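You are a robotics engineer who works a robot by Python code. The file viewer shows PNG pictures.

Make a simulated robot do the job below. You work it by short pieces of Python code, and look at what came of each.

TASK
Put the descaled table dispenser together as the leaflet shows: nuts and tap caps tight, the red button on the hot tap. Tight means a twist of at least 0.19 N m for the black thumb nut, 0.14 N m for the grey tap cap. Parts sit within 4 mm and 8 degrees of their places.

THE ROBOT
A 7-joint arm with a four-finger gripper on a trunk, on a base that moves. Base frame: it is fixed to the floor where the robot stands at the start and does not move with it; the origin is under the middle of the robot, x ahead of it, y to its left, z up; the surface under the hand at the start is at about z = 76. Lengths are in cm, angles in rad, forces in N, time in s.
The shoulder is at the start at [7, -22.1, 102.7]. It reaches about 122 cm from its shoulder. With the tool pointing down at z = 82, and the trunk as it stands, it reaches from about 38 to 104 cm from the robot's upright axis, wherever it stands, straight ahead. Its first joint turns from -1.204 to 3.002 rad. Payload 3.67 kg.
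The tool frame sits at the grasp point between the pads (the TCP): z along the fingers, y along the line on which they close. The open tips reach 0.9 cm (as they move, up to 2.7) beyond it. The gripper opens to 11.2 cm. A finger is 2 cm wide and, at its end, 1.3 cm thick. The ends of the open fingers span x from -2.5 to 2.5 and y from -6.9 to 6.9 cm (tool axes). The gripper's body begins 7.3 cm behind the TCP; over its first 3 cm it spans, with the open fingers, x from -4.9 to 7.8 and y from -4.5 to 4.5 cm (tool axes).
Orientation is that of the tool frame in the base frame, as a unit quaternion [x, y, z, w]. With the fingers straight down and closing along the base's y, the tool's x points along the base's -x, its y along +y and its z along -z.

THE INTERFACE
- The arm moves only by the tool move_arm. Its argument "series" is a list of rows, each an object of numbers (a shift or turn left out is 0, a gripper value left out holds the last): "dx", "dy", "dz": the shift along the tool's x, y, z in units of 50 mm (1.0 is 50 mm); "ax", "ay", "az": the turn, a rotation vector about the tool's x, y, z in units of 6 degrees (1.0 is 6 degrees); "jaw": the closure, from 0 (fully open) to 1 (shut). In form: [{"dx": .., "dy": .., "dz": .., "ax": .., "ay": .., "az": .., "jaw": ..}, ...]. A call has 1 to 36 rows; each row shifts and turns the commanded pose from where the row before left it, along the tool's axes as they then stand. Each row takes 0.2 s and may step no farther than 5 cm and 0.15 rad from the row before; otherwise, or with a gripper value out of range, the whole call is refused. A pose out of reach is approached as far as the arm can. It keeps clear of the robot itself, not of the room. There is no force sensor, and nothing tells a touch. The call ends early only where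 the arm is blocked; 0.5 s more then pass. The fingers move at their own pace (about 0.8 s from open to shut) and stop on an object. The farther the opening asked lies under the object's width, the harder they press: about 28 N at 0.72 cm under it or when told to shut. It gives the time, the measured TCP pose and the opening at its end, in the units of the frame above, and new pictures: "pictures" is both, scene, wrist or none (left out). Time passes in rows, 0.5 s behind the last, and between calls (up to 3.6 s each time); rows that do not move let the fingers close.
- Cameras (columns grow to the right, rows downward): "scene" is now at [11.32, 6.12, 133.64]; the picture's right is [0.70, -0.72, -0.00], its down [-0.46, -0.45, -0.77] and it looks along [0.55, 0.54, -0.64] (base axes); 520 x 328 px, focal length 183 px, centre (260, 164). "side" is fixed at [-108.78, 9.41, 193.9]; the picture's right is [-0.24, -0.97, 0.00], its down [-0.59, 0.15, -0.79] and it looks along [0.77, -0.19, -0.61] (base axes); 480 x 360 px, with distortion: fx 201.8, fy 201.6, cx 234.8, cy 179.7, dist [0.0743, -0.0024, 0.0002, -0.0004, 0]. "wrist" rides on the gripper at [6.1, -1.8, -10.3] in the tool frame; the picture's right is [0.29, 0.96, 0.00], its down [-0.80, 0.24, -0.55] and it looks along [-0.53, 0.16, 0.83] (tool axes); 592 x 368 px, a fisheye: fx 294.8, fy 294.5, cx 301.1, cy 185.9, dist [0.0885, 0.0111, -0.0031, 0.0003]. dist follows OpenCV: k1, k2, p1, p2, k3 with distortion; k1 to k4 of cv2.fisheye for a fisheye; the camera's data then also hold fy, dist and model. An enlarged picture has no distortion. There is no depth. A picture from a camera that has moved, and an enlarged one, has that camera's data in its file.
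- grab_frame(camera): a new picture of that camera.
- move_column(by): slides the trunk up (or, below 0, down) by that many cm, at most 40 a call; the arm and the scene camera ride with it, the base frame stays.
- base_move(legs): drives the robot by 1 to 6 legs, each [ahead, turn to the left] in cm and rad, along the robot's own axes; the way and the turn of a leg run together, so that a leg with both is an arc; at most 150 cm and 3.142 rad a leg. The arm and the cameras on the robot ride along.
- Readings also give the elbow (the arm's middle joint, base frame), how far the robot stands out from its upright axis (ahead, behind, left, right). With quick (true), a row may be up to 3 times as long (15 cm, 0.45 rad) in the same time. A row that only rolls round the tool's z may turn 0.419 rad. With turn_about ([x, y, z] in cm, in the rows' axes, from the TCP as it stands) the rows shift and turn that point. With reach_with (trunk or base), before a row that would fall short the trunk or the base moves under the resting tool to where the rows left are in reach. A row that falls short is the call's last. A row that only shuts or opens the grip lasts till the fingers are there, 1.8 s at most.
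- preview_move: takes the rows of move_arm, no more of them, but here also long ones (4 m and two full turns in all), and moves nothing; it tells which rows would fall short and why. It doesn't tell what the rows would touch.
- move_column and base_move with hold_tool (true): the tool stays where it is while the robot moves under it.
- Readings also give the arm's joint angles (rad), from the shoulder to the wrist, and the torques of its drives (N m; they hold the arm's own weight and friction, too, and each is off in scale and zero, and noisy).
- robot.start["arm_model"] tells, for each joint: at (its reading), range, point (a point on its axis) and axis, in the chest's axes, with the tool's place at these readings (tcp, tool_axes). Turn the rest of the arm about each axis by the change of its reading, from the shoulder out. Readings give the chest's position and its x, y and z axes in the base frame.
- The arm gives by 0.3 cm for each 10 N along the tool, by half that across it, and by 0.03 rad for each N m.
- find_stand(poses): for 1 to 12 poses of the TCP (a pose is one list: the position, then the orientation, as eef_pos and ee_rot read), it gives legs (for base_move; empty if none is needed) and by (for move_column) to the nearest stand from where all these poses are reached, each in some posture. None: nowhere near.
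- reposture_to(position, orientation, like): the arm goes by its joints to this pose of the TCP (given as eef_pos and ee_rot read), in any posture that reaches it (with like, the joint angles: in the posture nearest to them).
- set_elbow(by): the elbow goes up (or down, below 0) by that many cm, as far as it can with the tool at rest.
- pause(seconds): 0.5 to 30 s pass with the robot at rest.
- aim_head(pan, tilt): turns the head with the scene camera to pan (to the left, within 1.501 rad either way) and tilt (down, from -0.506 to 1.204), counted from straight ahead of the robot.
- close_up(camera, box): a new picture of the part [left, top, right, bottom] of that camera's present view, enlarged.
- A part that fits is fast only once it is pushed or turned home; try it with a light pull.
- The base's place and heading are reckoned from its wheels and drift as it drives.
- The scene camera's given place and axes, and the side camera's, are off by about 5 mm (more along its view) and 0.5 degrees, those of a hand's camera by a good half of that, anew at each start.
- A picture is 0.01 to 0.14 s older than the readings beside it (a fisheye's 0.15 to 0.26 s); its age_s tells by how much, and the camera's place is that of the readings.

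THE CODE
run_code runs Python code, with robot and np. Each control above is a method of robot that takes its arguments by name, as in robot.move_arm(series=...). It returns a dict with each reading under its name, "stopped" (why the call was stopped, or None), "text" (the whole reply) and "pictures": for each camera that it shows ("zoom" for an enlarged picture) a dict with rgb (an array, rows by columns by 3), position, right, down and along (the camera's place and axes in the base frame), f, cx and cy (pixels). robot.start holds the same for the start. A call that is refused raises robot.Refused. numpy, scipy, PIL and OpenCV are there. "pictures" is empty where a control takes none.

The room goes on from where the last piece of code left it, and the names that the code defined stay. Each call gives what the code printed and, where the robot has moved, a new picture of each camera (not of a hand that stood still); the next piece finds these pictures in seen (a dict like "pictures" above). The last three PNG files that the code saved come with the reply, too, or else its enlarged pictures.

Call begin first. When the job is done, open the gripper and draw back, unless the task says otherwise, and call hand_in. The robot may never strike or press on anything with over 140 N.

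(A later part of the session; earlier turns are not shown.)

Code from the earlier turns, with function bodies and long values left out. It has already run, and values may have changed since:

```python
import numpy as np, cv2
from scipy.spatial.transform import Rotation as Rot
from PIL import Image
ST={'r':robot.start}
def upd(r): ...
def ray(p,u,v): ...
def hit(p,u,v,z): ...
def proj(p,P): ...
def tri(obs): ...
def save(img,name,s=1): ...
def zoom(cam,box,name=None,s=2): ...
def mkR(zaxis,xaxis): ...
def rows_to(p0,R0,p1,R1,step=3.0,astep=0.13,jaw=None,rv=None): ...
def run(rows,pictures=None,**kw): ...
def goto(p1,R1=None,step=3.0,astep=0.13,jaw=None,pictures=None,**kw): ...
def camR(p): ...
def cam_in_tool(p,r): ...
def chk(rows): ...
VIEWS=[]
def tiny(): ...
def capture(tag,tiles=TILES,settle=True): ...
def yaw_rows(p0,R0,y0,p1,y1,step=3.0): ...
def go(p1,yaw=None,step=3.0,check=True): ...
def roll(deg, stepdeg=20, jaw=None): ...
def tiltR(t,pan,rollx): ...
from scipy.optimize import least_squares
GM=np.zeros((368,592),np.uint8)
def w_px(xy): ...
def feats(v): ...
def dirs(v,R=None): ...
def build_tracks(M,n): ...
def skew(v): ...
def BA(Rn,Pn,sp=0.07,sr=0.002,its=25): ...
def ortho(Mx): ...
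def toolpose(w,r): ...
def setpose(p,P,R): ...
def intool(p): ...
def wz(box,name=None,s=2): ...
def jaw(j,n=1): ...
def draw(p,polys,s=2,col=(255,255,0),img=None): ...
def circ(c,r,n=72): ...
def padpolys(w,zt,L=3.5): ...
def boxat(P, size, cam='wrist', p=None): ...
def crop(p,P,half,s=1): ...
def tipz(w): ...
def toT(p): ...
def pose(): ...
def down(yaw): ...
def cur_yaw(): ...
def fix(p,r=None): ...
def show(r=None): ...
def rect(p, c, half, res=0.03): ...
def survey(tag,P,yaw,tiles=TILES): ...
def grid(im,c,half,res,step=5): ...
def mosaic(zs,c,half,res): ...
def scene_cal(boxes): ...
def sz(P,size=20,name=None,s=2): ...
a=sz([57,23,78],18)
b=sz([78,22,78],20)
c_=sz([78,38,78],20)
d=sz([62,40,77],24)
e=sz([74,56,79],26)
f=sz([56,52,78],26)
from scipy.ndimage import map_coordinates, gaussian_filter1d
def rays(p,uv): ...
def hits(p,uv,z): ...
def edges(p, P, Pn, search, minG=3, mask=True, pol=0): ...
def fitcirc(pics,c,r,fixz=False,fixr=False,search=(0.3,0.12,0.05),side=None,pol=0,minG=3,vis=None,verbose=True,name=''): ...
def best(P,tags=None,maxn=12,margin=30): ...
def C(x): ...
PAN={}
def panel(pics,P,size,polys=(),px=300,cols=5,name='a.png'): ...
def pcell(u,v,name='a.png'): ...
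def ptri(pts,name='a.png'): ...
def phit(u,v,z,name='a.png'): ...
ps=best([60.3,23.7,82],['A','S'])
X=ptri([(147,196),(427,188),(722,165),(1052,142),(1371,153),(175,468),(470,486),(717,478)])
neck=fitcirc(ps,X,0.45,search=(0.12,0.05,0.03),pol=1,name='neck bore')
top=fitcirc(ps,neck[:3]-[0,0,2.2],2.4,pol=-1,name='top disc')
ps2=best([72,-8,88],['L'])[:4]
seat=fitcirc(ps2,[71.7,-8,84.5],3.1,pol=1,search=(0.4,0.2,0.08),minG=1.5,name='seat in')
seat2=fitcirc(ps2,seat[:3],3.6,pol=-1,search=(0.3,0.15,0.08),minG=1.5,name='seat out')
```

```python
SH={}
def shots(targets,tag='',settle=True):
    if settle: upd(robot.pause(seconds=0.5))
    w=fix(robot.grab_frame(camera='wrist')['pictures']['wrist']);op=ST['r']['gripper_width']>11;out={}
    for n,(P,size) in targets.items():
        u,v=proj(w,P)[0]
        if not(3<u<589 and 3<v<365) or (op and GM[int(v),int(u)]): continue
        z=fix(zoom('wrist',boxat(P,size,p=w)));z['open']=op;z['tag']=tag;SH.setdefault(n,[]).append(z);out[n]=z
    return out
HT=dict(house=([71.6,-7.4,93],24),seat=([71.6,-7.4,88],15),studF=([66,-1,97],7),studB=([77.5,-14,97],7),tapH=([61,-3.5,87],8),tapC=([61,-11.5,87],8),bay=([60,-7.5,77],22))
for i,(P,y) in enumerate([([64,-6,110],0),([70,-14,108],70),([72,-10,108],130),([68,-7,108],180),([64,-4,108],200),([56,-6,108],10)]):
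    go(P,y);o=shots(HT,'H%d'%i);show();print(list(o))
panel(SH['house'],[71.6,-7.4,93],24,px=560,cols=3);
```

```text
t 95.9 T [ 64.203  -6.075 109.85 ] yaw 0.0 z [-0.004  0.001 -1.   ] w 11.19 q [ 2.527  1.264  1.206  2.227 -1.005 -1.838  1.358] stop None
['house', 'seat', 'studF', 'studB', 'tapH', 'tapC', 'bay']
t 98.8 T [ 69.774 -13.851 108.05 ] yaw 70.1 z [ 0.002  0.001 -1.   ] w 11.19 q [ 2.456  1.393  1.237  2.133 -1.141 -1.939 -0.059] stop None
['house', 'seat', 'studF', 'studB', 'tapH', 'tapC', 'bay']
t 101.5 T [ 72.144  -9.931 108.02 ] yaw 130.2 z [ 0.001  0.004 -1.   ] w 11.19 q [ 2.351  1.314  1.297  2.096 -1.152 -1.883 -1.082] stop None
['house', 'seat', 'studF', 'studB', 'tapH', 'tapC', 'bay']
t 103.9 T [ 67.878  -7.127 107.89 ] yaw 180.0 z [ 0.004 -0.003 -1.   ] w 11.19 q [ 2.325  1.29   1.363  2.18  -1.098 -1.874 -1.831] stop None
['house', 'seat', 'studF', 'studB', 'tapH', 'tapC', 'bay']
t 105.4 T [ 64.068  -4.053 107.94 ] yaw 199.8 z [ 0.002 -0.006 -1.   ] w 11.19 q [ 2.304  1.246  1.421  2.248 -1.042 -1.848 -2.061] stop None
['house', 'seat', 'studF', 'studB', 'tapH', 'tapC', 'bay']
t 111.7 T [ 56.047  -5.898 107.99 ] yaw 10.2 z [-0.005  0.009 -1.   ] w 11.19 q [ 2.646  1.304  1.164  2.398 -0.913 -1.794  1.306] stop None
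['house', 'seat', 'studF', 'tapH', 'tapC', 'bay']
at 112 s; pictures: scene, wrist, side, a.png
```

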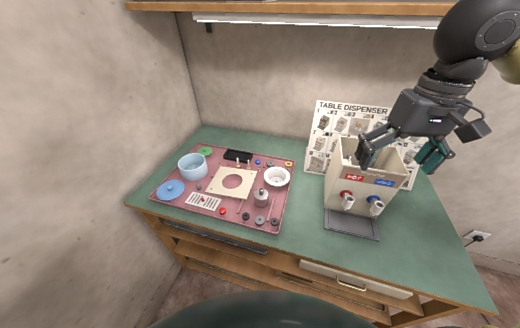

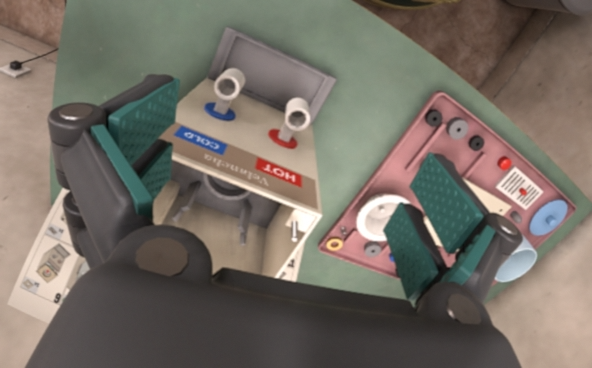

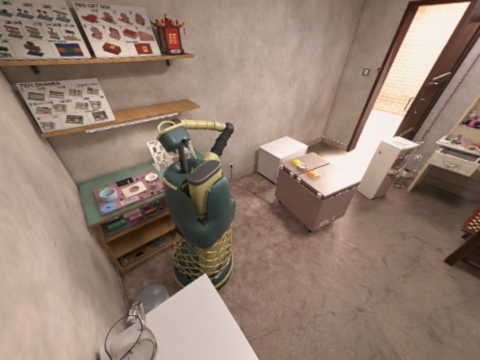

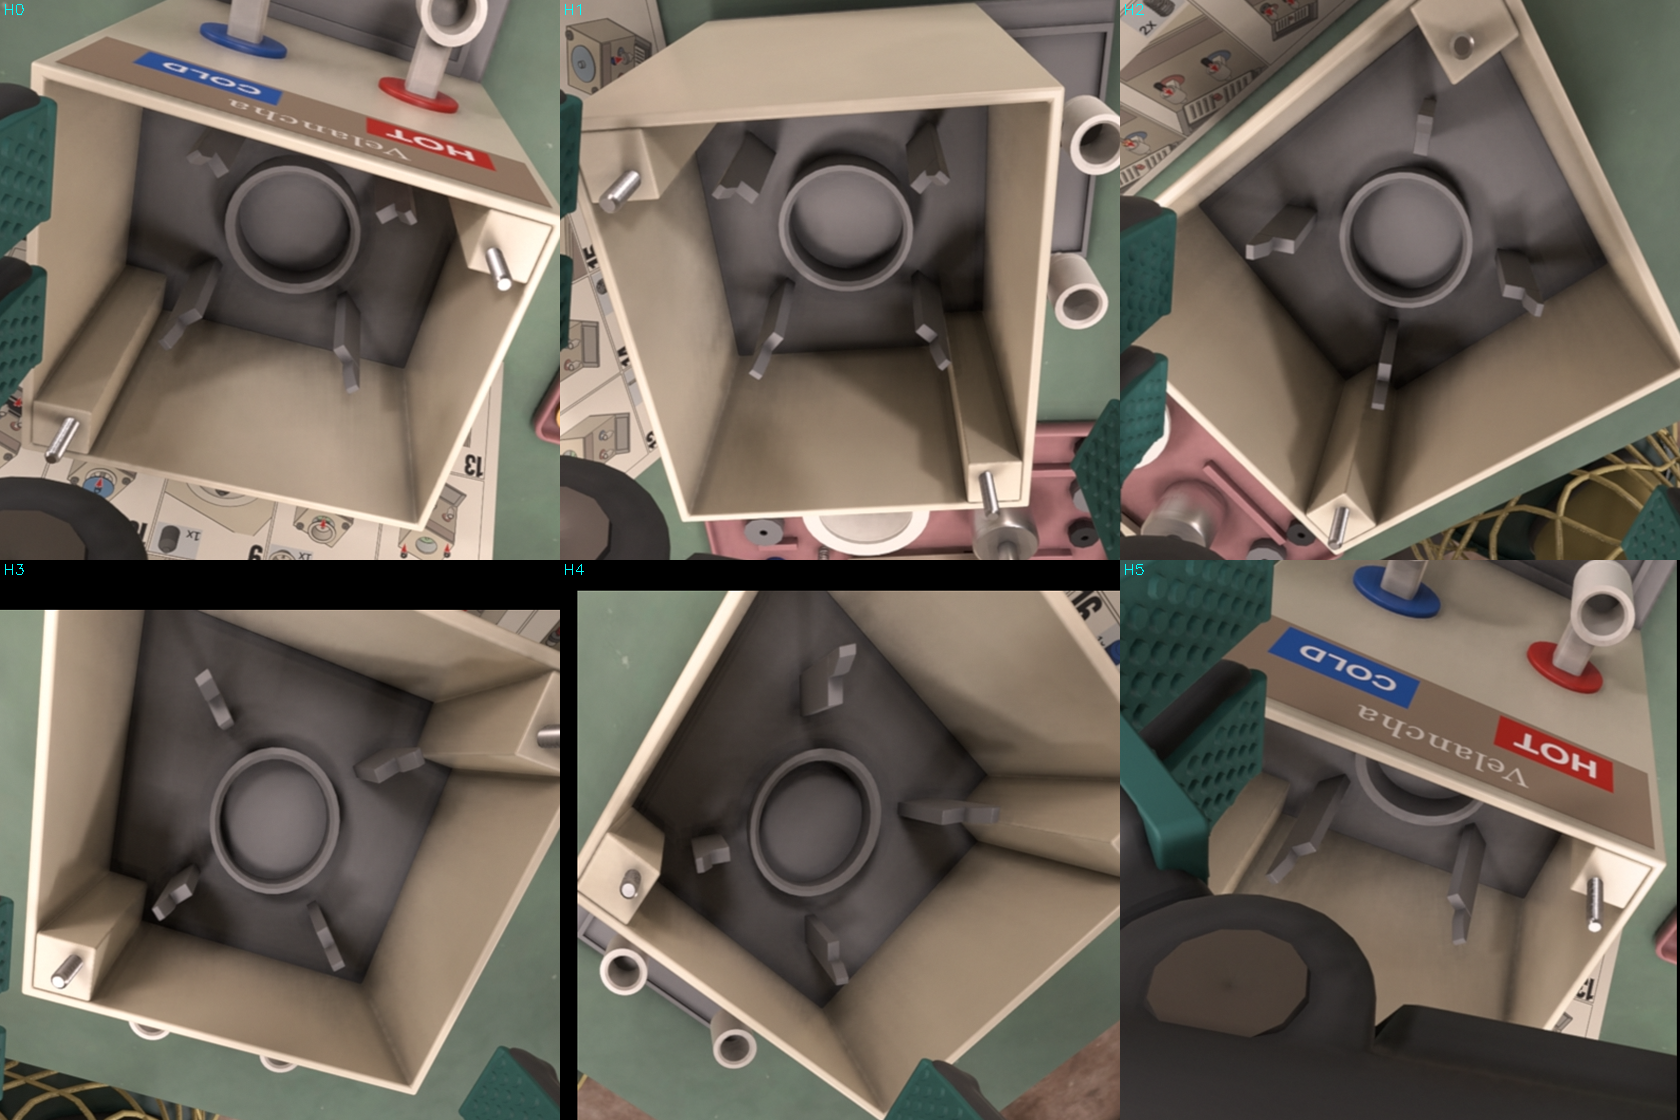

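```python
FR=ptri([(33,63),(1061,88),(415,1092)]);FL=ptri([(559,216),(1028,505),(1338,551),(24,990),(1665,862)]);BL=ptri([(420,527),(685,520)])
sF=ptri([(504,284),(993,513),(1336,544),(59,980),(627,890),(1595,926)]);sB=ptri([(52,457),(607,205),(1463,47)])
print('floor');ptri([(405,367),(739,355),(1198,207),(1523,897)])
print('post tip, step');ptri([(352,388),(756,375),(1251,252),(203,675),(848,650),(1460,940)]);ptri([(341,354),(773,341),(1288,246),(226,722)])
tH=ptri([(1081,302),(624,971),(1601,614)]);tC=ptri([(1097,145),(735,1047)])
seat2=fitcirc(SH['seat'][:5],seat2[:3],3.3,pol=-1,search=(0.15,0.08),minG=1.5,name='seat out')
seat=fitcirc(SH['seat'][:5],seat2[:3],2.9,pol=1,fixz=True,search=(0.15,0.08),minG=1.5,name='seat in')
panel(SH['tapH'],tH,6,px=280,cols=6,name='b.png');a=np.array(Image.open('b.png'))
b=panel(SH['tapC'],tC,6,px=280,cols=6,name='c.png');c_=panel(SH['studF'],sF-[0,0,1],5,px=280,cols=6,name='d.png')
import os
for f_ in('b.png','c.png','d.png'): os.remove(f_)
save(np.vstack([a,b,c_]),'e.png')
```

```text
tri [ 64.306 -15.93   98.266] [0.007 0.038 0.043]
tri [64.031  0.917 98.208] [0.162 0.169 0.059 0.092 0.041]
tri [78.766  1.122 98.344] [0.065 0.065]
tri [ 65.902  -0.859 100.454] [0.069 0.058 0.03  0.04  0.062 0.024]
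tri [ 77.338 -13.888 100.439] [0.041 0.052 0.064]
floor
tri [78.585  0.87  85.703] [0.063 0.058 0.079 0.165]
post tip, step
tri [75.908 -2.961 93.274] [0.042 0.122 0.025 0.075 0.133 0.101]
tri [75.048 -3.9   91.978] [0.135 0.089 0.134 0.206]
tri [60.023 -3.649 89.117] [0.057 0.067 0.018]
tri [ 60.317 -11.547  89.414] [0.025 0.025]
seat out c [71.597 -7.351 87.677] r 3.305 n 5 402 inl 0.80
seat in c [71.601 -7.379 87.677] r 2.824 n 5 359 inl 0.45
at 112 s; pictures: e.png
```

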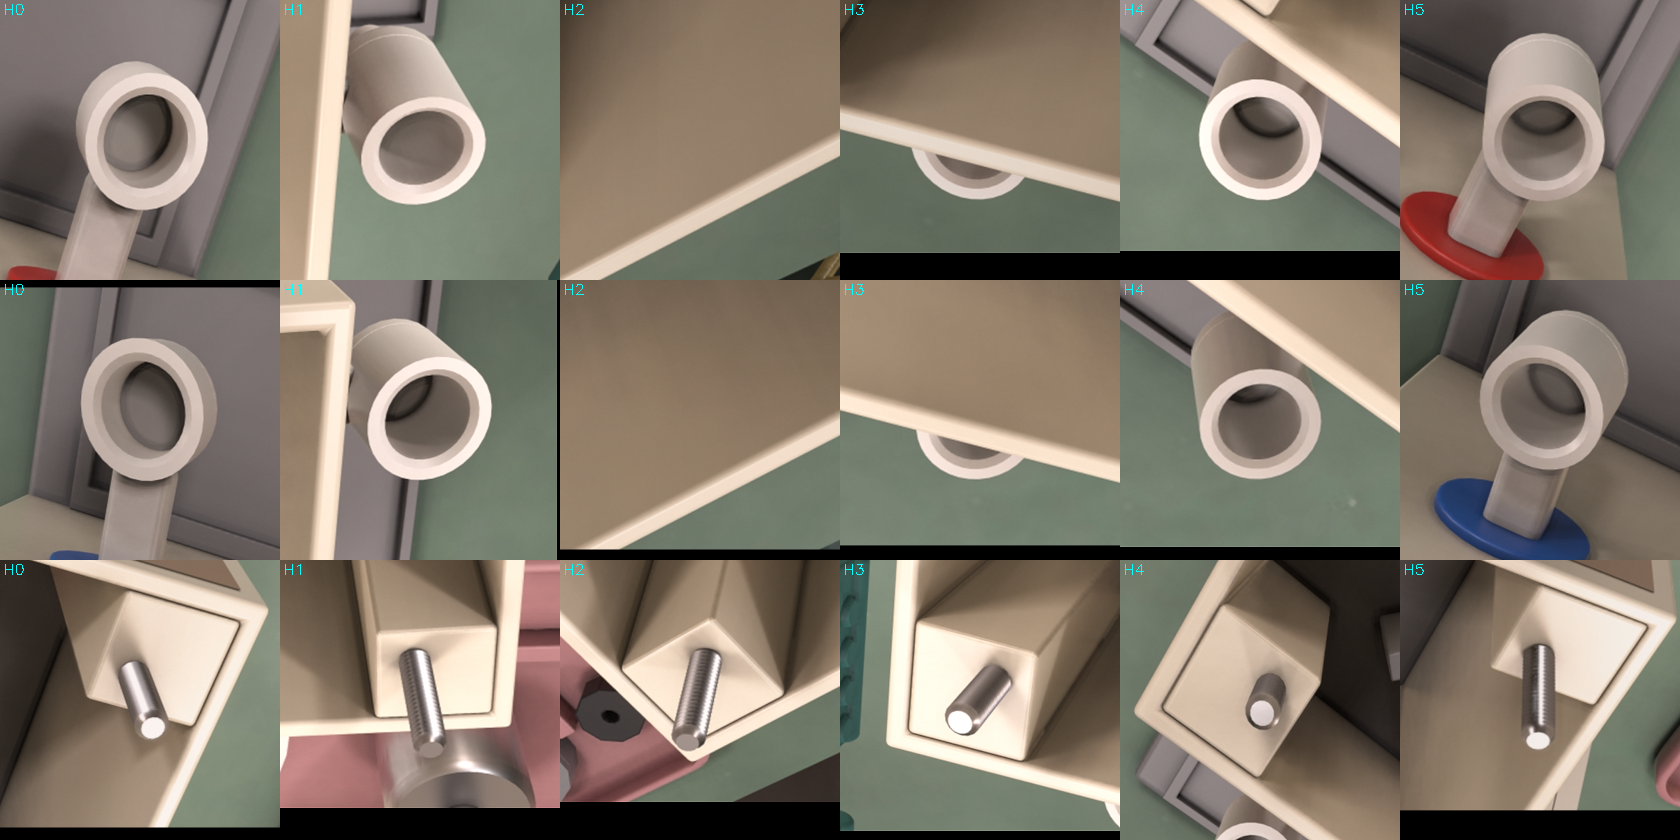

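```python
SEAT=np.array([71.6,-7.38,87.7])
a=panel([SH['seat'][k] for k in(0,1,3)],SEAT,8.5,[circ(SEAT,3.3),circ(SEAT,2.9),circ([71.6,-7.38,85.8],2.9)],px=500,name=None)
s1=sz([60.9,23.5,80],16);s1['tag']='scene'
b=panel([s1]+best([60.9,23.5,80],['A0','A6']),[60.9,23.5,80],10,[circ([60.9,23.49,81.1],2.8),circ([60.9,23.49,76.7],2.8),circ([60.9,23.49,81.4],0.8),circ([60.9,23.49,83.6],0.8)],px=500,name=None)
save(np.vstack([a,b]),'a.png')
go([56,12,108],0);r=upd(robot.set_elbow(by=15));show();print(r['elbow'])
go([60.9,23.5,92],0);jaw(0.72);show()
```

```text
t 115.1 T [ 55.958  11.904 108.04 ] yaw -0.2 z [-0.    -0.002 -1.   ] w 11.19 q [ 2.953  0.627  0.677  2.292 -0.654 -1.204  1.34 ] stop None
[52.41, -11.76, 145.08]
t 117.9 T [60.894 23.607 91.83 ] yaw -0.2 z [-0.    -0.002 -1.   ] w 3.16 q [ 2.512  0.442  0.778  2.208 -0.941 -0.96   1.581] stop None
at 118 s; pictures: scene, wrist, side, a.png
```

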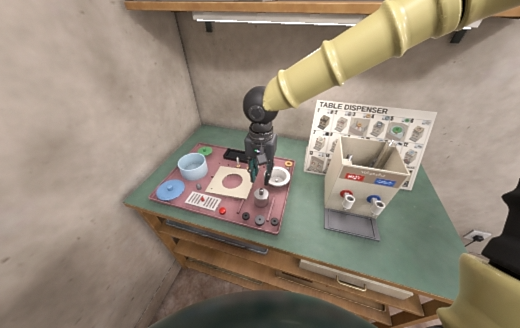

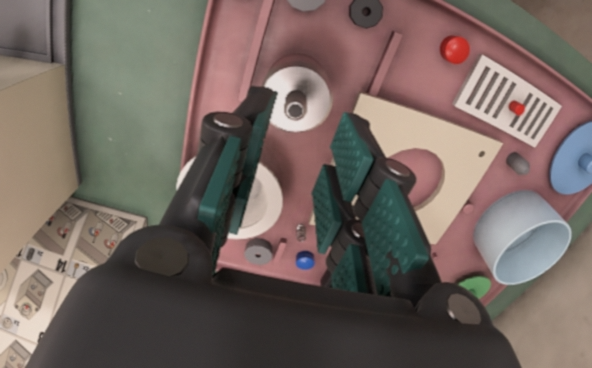

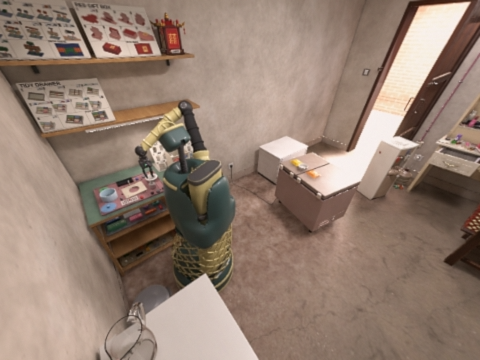

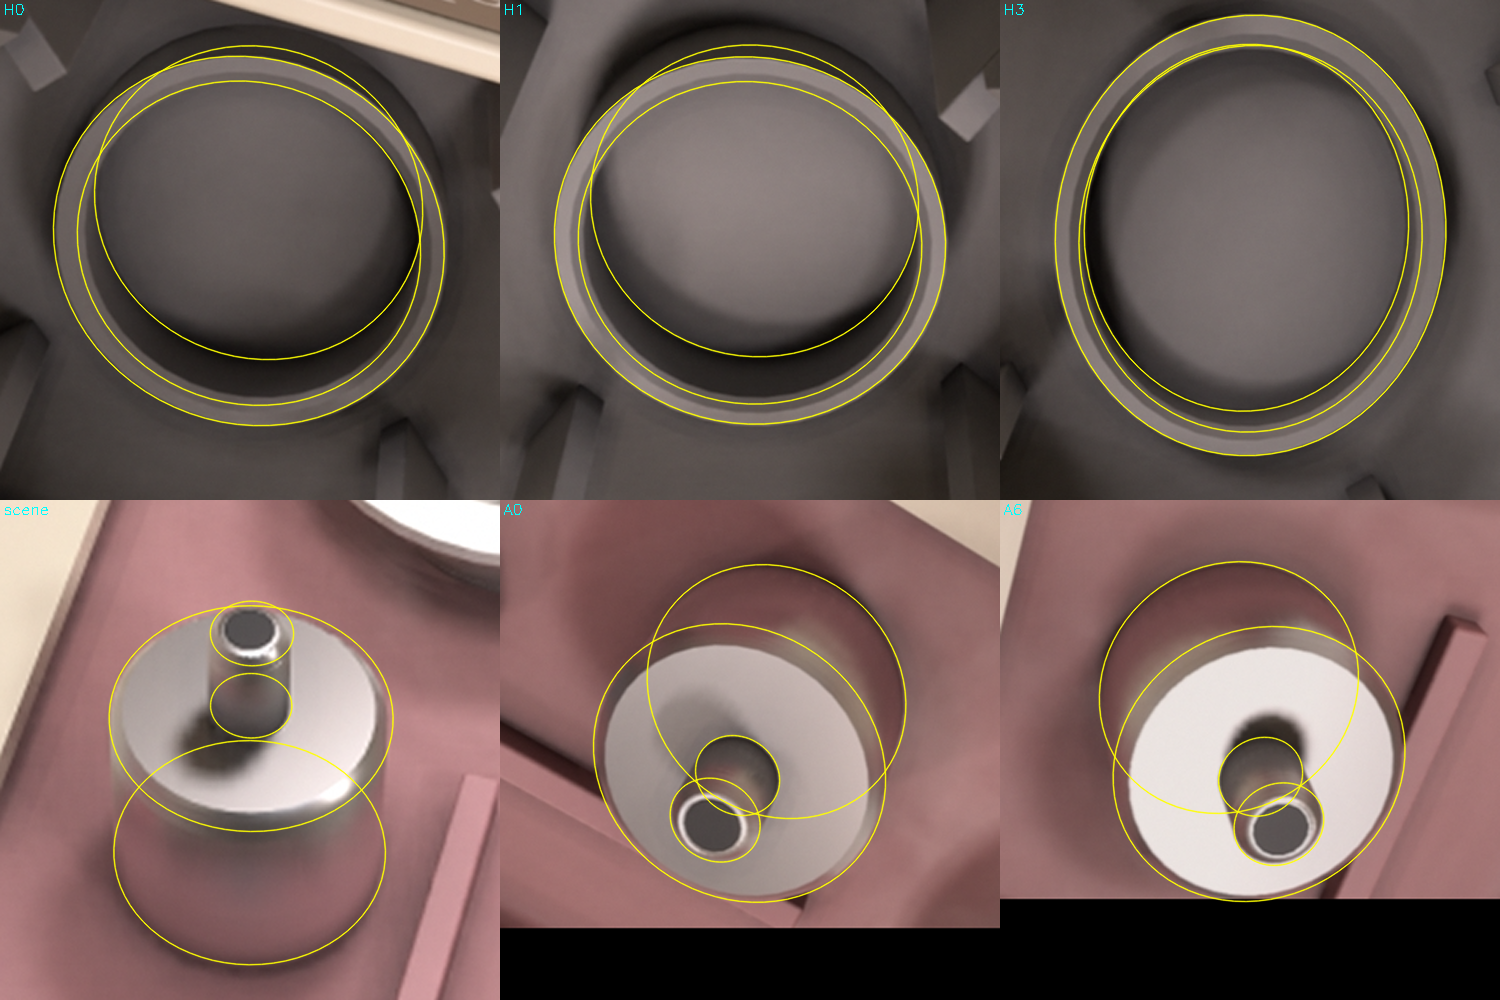

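```python
def est():
    w=fix(robot.grab_frame(camera='wrist')['pictures']['wrist']);return w['tp'],Rot.from_matrix(w['tR'])
def mv(d,step=1.0,rv=None,hold=0,jaw_=None):
    # relative move in bench axes
    p,R=pose();R1=R if rv is None else Rot.from_rotvec(rv)*R
    return run(rows_to(p,R,p+np.array(d,float),R1,step,jaw=jaw_)+[{}]*hold)
def fine(P,R,tol=0.05,n=4,step=1.5,verbose=True,rtol=0.004):
    P=np.array(P,float)
    for i in range(n+1):
        p,Rc=est();e=P-p;er=(R*Rc.inv()).as_rotvec()
        if verbose: print('  err',e,er*1000)
        if (np.abs(e).max()<tol and np.abs(er).max()<rtol) or i==n: break
        r=run(rows_to(p,Rc,P,R,step)+[dict(dx=0.0)])
        if r['stopped']: break
    return p,Rc
def wlook(P,size,polys=(),px=600,tag='wrist'):
    z=fix(zoom('wrist',boxat(P,size*1.1)));z['tag']=tag;return z
def both(P,size,polys=(),px=600,name='a.png',ssize=None):
    z=wlook(P,size);s=sz(P,size*1.8);s['tag']='scene';panel([z,s],P,size,polys,px=px,name=name);return z,s
TANK=np.array([60.9,23.49,81.4])
fine([60.9,23.49,88],down(0));fine([60.9,23.49,84.4],down(0))
z,s=both([60.9,23.49,83],9,[circ(TANK,2.5),circ(TANK+[0,0,2.4],0.49)])
```

```text
err [-0.022 -0.129 -3.846] [ 3.018 -0.215  2.443]
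  err [ 0.136 -0.008 -0.07 ] [-3.076 -3.827 -6.752]
  err [-0.101  0.032 -0.111] [2.389 7.142 3.135]
  err [-0.02  -0.001  0.09 ] [-1.386 -4.553  1.667]
  err [-0.045  0.015  0.036] [4.129 6.861 1.98 ]
  err [-0.045  0.015 -3.564] [4.129 6.861 1.98 ]
  err [ 0.117 -0.002 -0.108] [-3.943 -2.171 -6.687]
  err [-0.037 -0.042  0.025] [ 5.329 -3.201  4.883]
  err [ 0.046  0.013 -0.021] [-7.168  4.23   2.215]
  err [-0.025  0.01   0.061] [ 3.449 -4.365 -7.965]
at 124 s; pictures: scene, wrist, side, a.png
```

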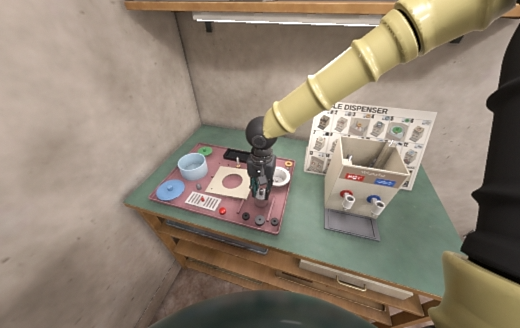

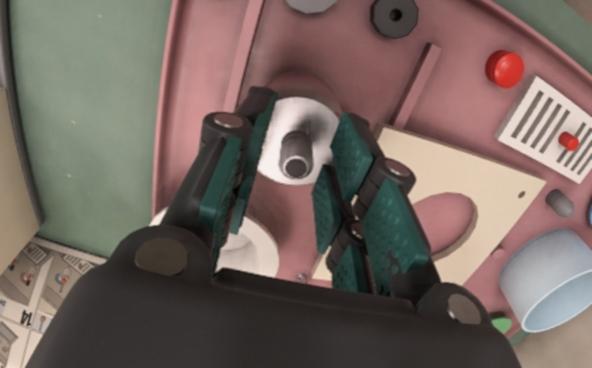

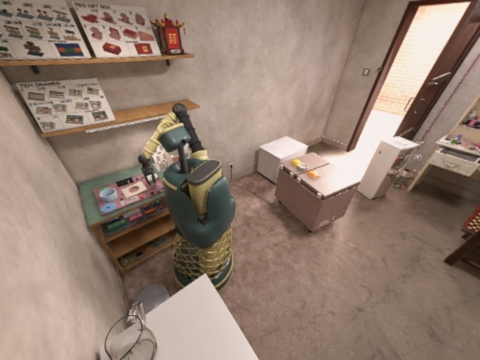

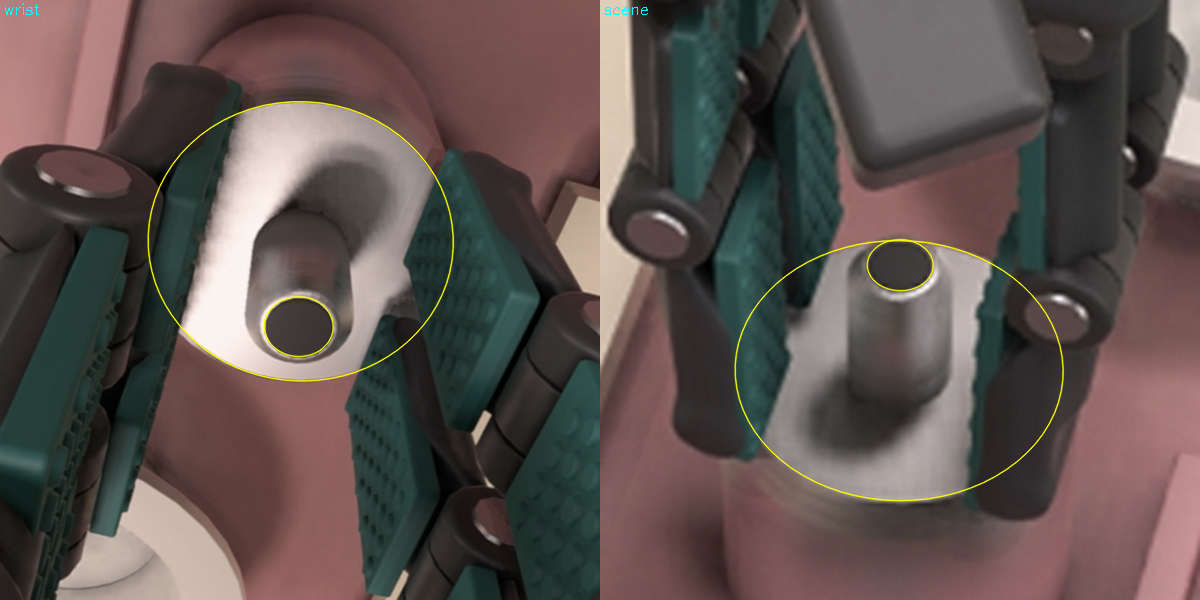

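```python
def J(w): return float(np.clip(1-(w-0.04)/11.14,0,1))
def setw(w,n=1,hold=0):
    w0=ST['r']['gripper_width']
    return run([dict(jaw=J(w0+(w-w0)*(i+1)/n)) for i in range(n)]+[dict(dx=0.0)]*hold)
def fine(P,R=None,tol=0.04,n=4,step=1.5,verbose=False,rtol=0.009,gain=0.8):
    P=np.array(P,float)
    for i in range(n+1):
        p,Rc=est();e=P-p;er=np.zeros(3) if R is None else (R*Rc.inv()).as_rotvec()
        if verbose: print('  err',e,er*1000)
        rot=np.abs(er).max()>rtol
        if (np.abs(e).max()<tol and not rot) or i==n: break
        g=np.where(np.abs(e)>0.3,1,gain)
        R1=(R if np.abs(er).max()>0.03 else Rot.from_rotvec(er*0.6)*Rc) if rot else Rc
        r=run(rows_to(p,Rc,p+e*g,R1,step)+[dict(dx=0.0)])
        if r['stopped']: break
    print('fine',i,'err',e,'rot',er*1000)
    return p,Rc
setw(0.4,6,2);show()
z=wlook([60.9,23.49,83],9);print(z['tp'])
mv([0,0,2],0.7);show()
p,R=est();z,s=both(p+[0,0,-1.5],9,[circ(p+R.apply([0,0,3.0]),2.5),circ(p+R.apply([0,0,0.6]),0.49)])
```

```text
t 126.6 T [60.961 23.512 84.35 ] yaw 0.5 z [-0.005 -0.003 -1.   ] w 1.14 q [ 2.424  0.387  0.703  2.234 -1.063 -0.826  1.649] stop None
[60.912 23.478 84.334]
t 127.7 T [60.969 23.53  86.39 ] yaw 0.5 z [-0.005 -0.005 -1.   ] w 1.14 q [ 2.45   0.4    0.719  2.229 -1.023 -0.857  1.621] stop None
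at 128 s; pictures: scene, wrist, side, a.png
```

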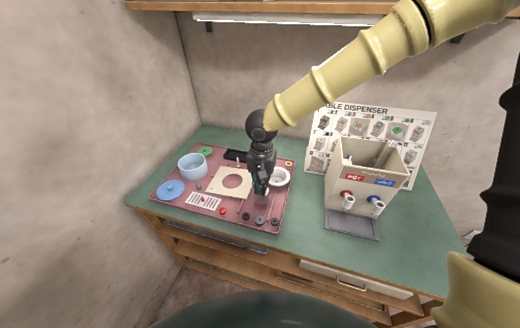

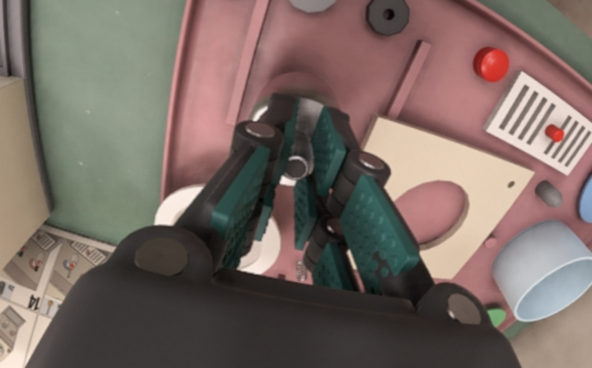

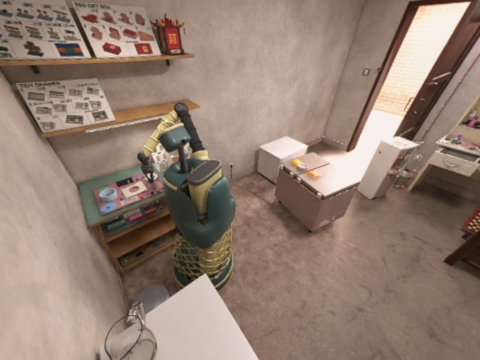

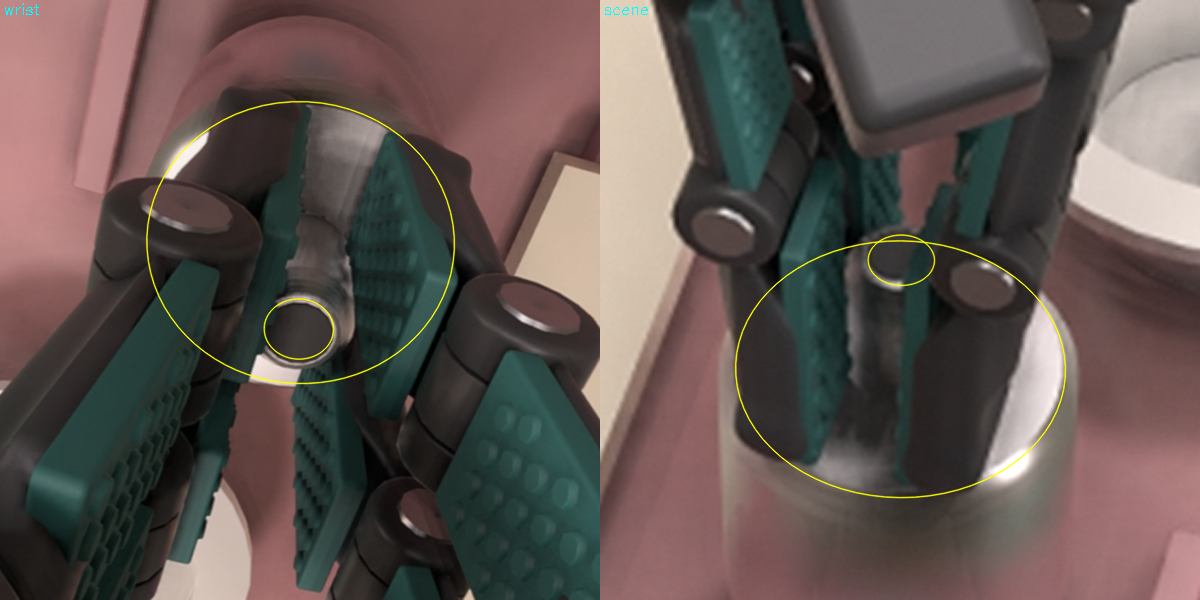

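```python
go([61,23.5,109],0);go([70,8,109],0);go([71.6,-7.38,109],0);fine([71.6,-7.38,103],down(0));fine([71.6,-7.38,96.4],down(0));show()
p,R=est();z=wlook([71.6,-7.38,88],11)
panel([z],[71.6,-7.38,88],11,[circ(SEAT,3.3),circ(p+R.apply([0,0,7.7]),2.8)],px=700);
```

```text
fine 4 err [-0.068  0.144  0.014] rot [ 2.169 -2.974  3.041]
fine 4 err [ 0.072 -0.    -0.003] rot [ 1.92  -2.787  2.534]
t 141.1 T [71.569 -7.391 96.42 ] yaw -0.2 z [-0.002 -0.002 -1.   ] w 1.14 q [ 2.648  1.258  0.721  2.215 -1.229 -1.569  1.196] stop None
at 141 s; pictures: scene, wrist, side, a.png
```

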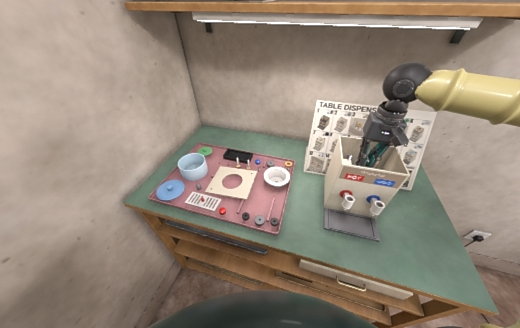

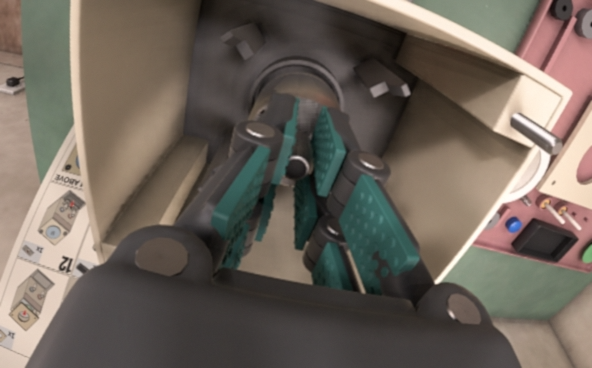

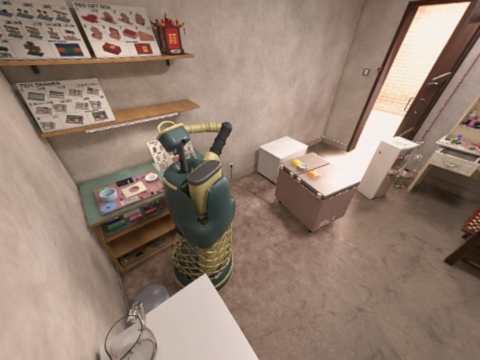

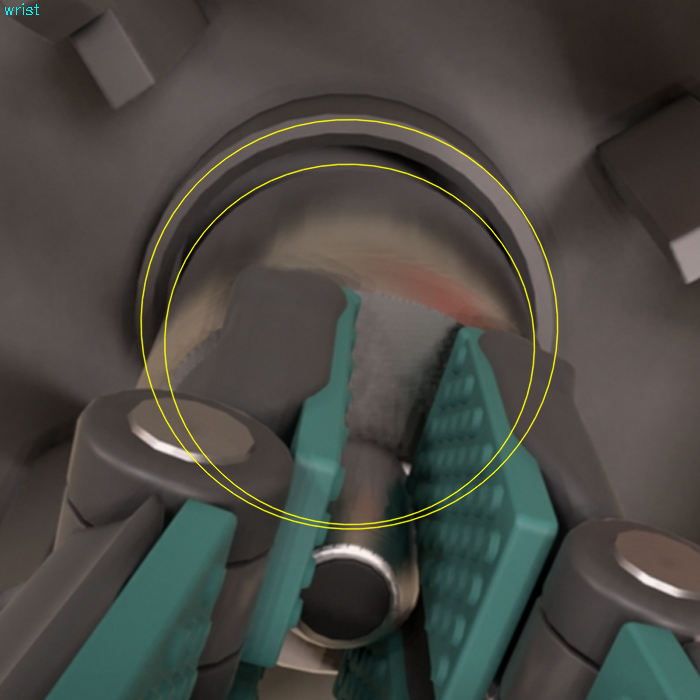

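```python
def heldfit(c,r,pol=0,size=3,search=(0.15,0.06,0.03),fixr=True,vis=None):
    # circle square to the tool axis, in tool coordinates
    w=intool(robot.grab_frame(camera='wrist')['pictures']['wrist']);z=intool(zoom('wrist',boxat(c,size,p=w)))
    return fitcirc([z],c,r,fixr=fixr,fixz=not fixr,pol=pol,search=search,verbose=False,vis=vis),z
z=wlook(SEAT,9)
f=fitcirc([z],SEAT,3.3,fixz=True,fixr=True,pol=-1,search=(0.15,0.08,0.04),vis=lambda p,P:P[:,0]<71.2,minG=1.5,name='seat')
d=f[:3]-z['tp'];print('offset',d)
mv([d[0],d[1],0],hold=1)
for i in range(5):
    mv([0,0,-0.5],0.25);p,R=est();x,_=heldfit([0,0,0.56],0.489,pol=1);print(p,x,np.array(ST['r']['joint torques']))
z=wlook([71.6,-7.38,90],11);panel([z],[71.6,-7.38,90],11,[circ(SEAT,3.3)],px=600);
```

```text
seat c [71.553 -7.474 87.7  ] r 3.300 n 1 40 inl 1.00
offset [ 0.025 -0.094 -8.703]
[71.512 -7.464 95.876] [ 0.298 -0.072 -0.006  0.489] [ 28.02 -30.49  18.58  -5.51   0.    -0.3    0.02]
[71.606 -7.5   95.456] [ 0.29  -0.073  0.009  0.489] [ 27.73 -30.66  19.67  -5.45  -0.1   -0.29  -0.11]
[71.705 -7.467 94.868] [ 0.281 -0.079  0.023  0.489] [ 28.37 -30.66  19.42  -6.11  -0.06  -0.19  -0.1 ]
[71.616 -7.594 94.388] [ 0.284 -0.081  0.017  0.489] [ 28.48 -30.34  19.63  -5.62  -0.05  -0.33  -0.02]
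[71.554 -7.441 93.892] [ 0.284 -0.081  0.017  0.489] [ 27.8  -31.09  18.9   -5.23   0.14  -0.41  -0.07]
at 145 s; pictures: scene, wrist, side, a.png
```

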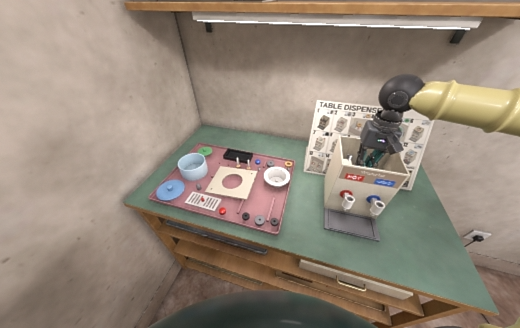

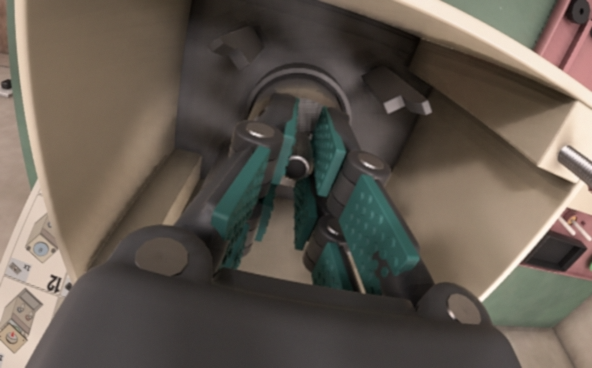

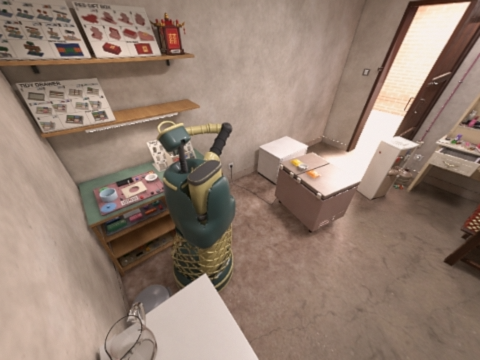

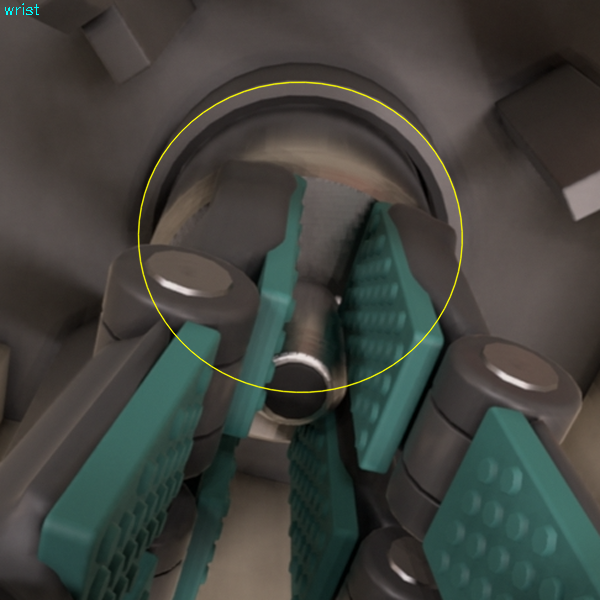

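```python
def tq(): return np.array(ST['r']['joint torques'])
for i in range(3):
    mv([0,0,-0.15],0.25,hold=1);p,R=est();x,_=heldfit([0,0,0.56],0.489,pol=1,fixr=False);print(p,x,tq())
```

```text
[71.513 -7.446 93.843] [-0.023  0.001  0.56   0.514] [ 26.34 -30.03  18.35  -4.66   0.14  -0.34   0.04]
[71.525 -7.456 93.834] [-0.023  0.002  0.56   0.514] [ 23.08 -30.25  15.27  -5.3   -0.39  -0.37  -0.21]
[71.525 -7.451 93.835] [-0.023  0.002  0.56   0.513] [ 22.54 -29.9   15.18  -4.19  -0.05  -0.49  -0.12]
at 147 s; pictures: scene, wrist, side, 476_zoom.png, 480_zoom.png, 484_zoom.png
```

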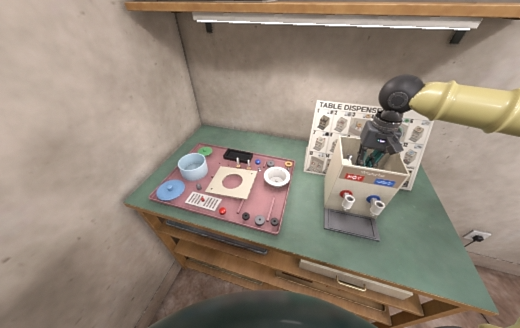

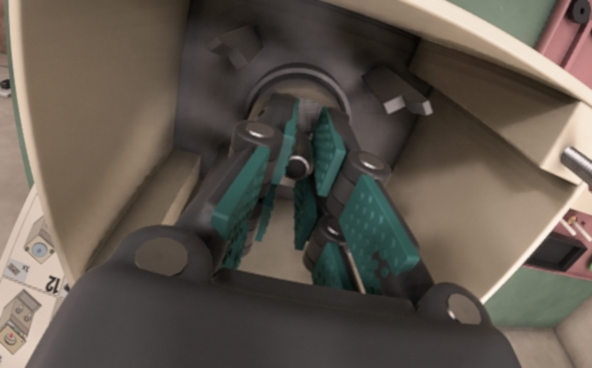

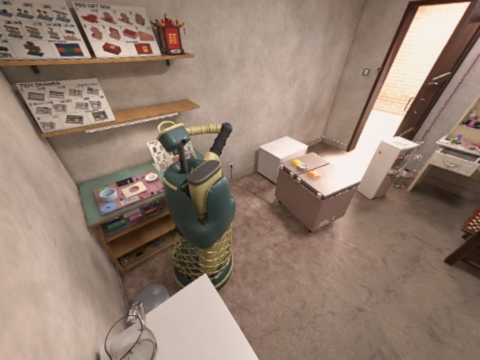

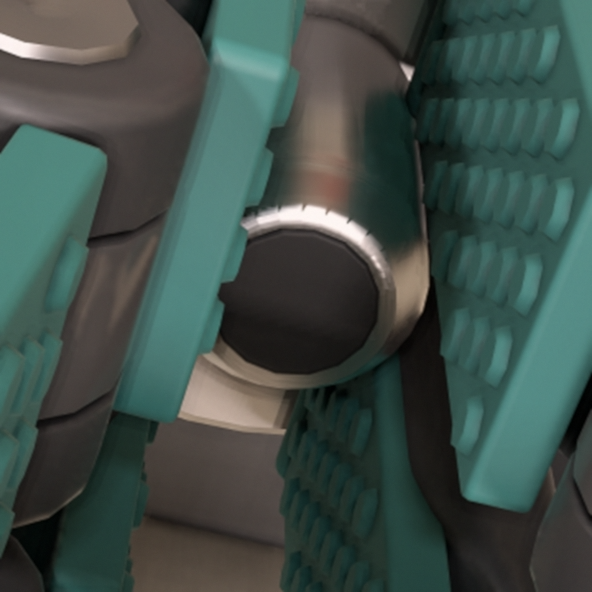

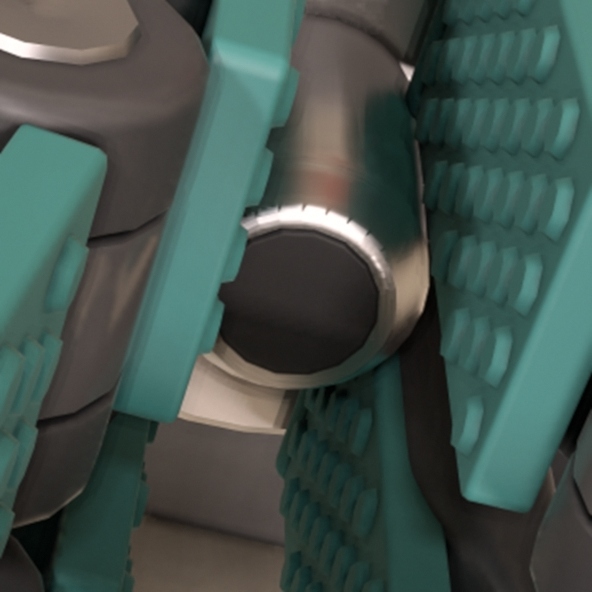

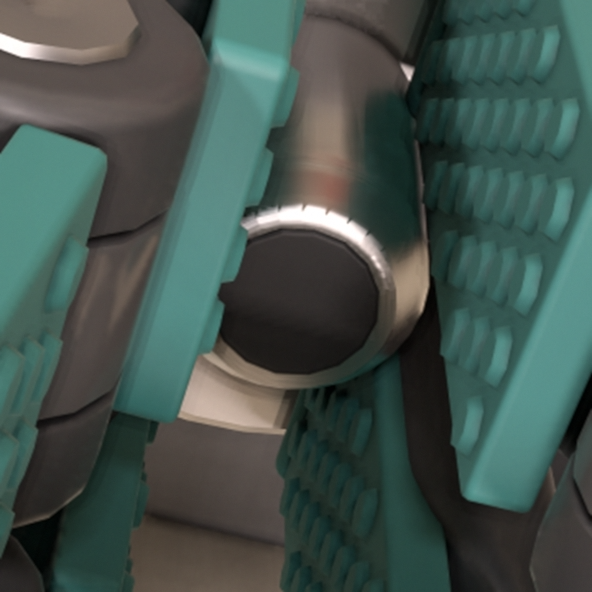

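```python
mv([0,0,0.3],0.3);setw(3.2,4,1);mv([0,0,6],2)
z=wlook([71.55,-7.45,91.5],8)
NECK=fitcirc([z],[71.55,-7.45,93.25],0.5,fixz=True,pol=1,search=(0.2,0.06,0.03),name='neck')
a=panel([z],[71.55,-7.45,91],9,[C(NECK),circ(NECK[:3]-[0,0,2.4],2.5)],px=400,name=None)
go([71.6,-7.4,105],0);go([74,14,104],0);setw(11.2)
RT=dict(ring=([83,17.2,77],7),spr1=([79,16.8,77],5),collar=([71.5,20.2,80],14),capB=([81.5,25,77],6),blue=([81,31,77],5),spr2=([76.5,29,77],5))
for i,(P,y) in enumerate([([78,19,92],0),([79,22,92],70),([77,20,92],150)]):
    go(P,y);o=shots(RT,'R%d'%i);print(list(o))
ps=SH['ring']+best([83,17.2,77],['A'])[:3]
b=panel(ps,[83,17.2,77],8,px=400,cols=3,name='b.png');save(a,'a.png')
```

```text
neck c [71.732 -7.459 93.25 ] r 0.507 n 1 90 inl 1.00
['ring', 'spr1', 'collar', 'capB', 'blue', 'spr2']
['ring', 'spr1', 'collar', 'capB', 'blue', 'spr2']
['ring', 'spr1', 'collar', 'capB', 'spr2']
at 162 s; pictures: scene, wrist, side, b.png, a.png
```

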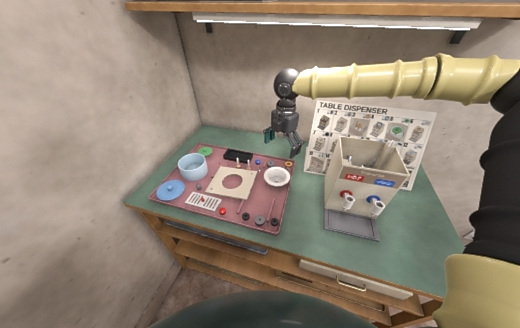

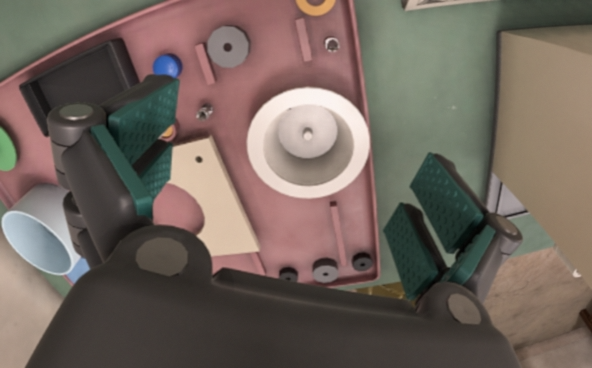

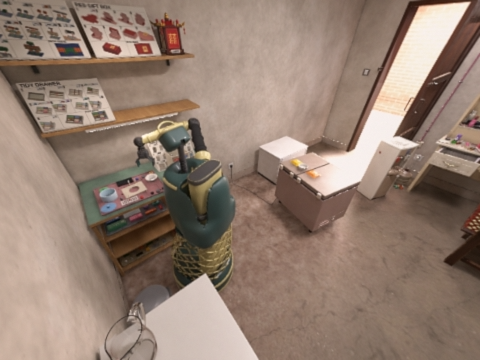

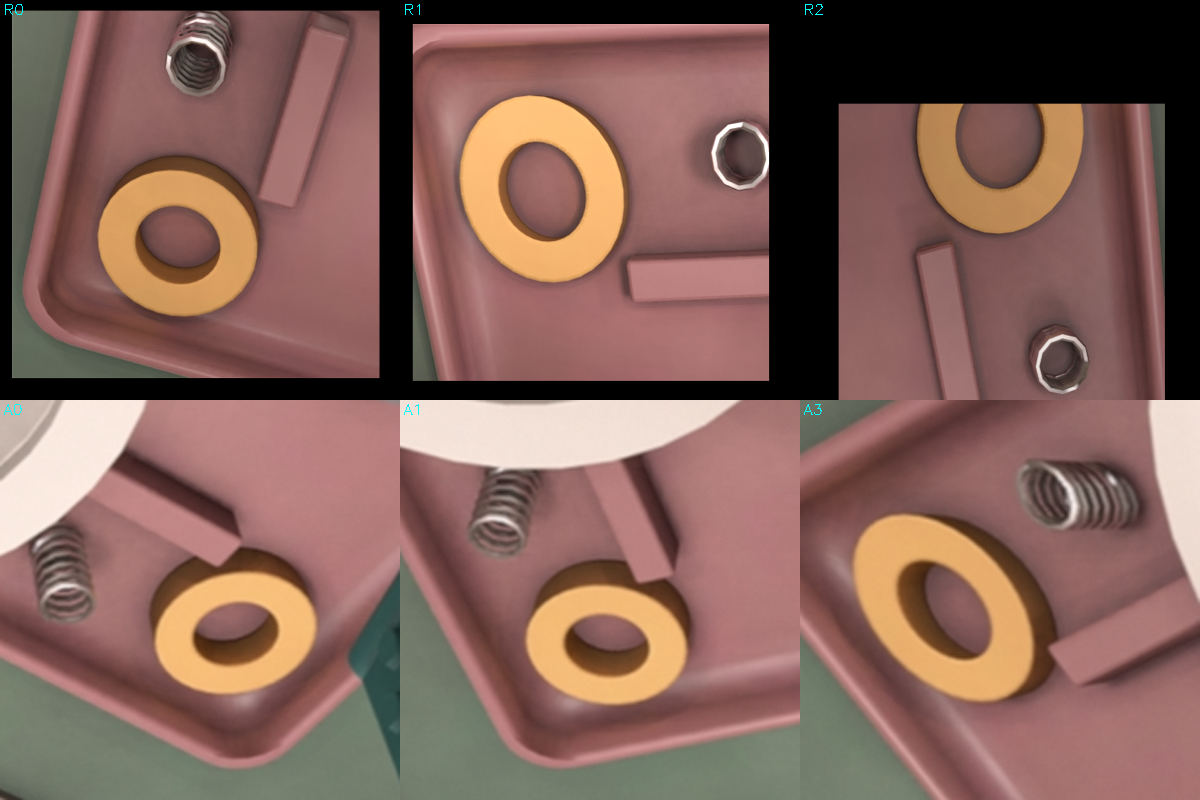

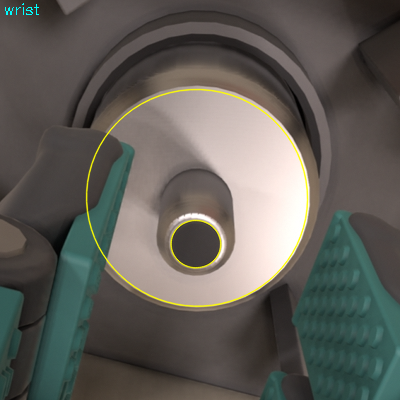

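```python
X=ptri([(178,243),(542,189),(235,635),(607,645),(944,608)],'b.png')
ring=fitcirc(ps,X,1.6,pol=-1,search=(0.15,0.06,0.03),name='ring out');ringi=fitcirc(ps,ring[:3],0.87,pol=1,fixz=True,search=(0.1,0.05,0.03),name='ring in')
print('rib corners');ra=ptri([(260,197),(627,259),(951,243),(220,566),(638,583),(1052,648)],'b.png');rb=ptri([(293,207),(632,302),(918,252),(241,544),(673,572),(1083,685)],'b.png')
print('spring top');sp1=ptri([(196,66),(741,155),(1061,363),(67,600),(498,535),(1047,495)],'b.png')
rb_=fitcirc(ps[3:]+ps[:1],ring[:3]-[0,0,0.7],ring[3],side='near',fixr=True,search=(0.15,0.06),name='ring bottom')
c=[82.5,18,ring[2]];ims=[grid(rect(p,c,5,0.02),c,5,0.02,1) for p in ps[:2]+[ps[3]]]
save(np.hstack(ims),'a.png')
s=sz([82.5,17.5,77],10,'b.png',1.5)
```

```text
tri [84.044 16.95  77.144] [0.069 0.041 0.018 0.002 0.029]
ring out c [84.004 16.992 77.224] r 1.601 n 6 457 inl 0.99
ring in c [84.004 16.996 77.224] r 0.853 n 6 447 inl 1.00
rib corners
tri [82.509 18.278 77.329] [0.065 0.058 0.037 0.029 0.054 0.038]
tri [82.496 18.991 77.31 ] [0.024 0.091 0.015 0.07  0.033 0.08 ]
spring top
tri [80.008 16.534 78.207] [0.026 0.028 0.036 0.025 0.018 0.04 ]
ring bottom c [83.979 17.003 76.476] r 1.601 n 4 168 inl 0.89
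at 162 s; pictures: a.png, b.png
```

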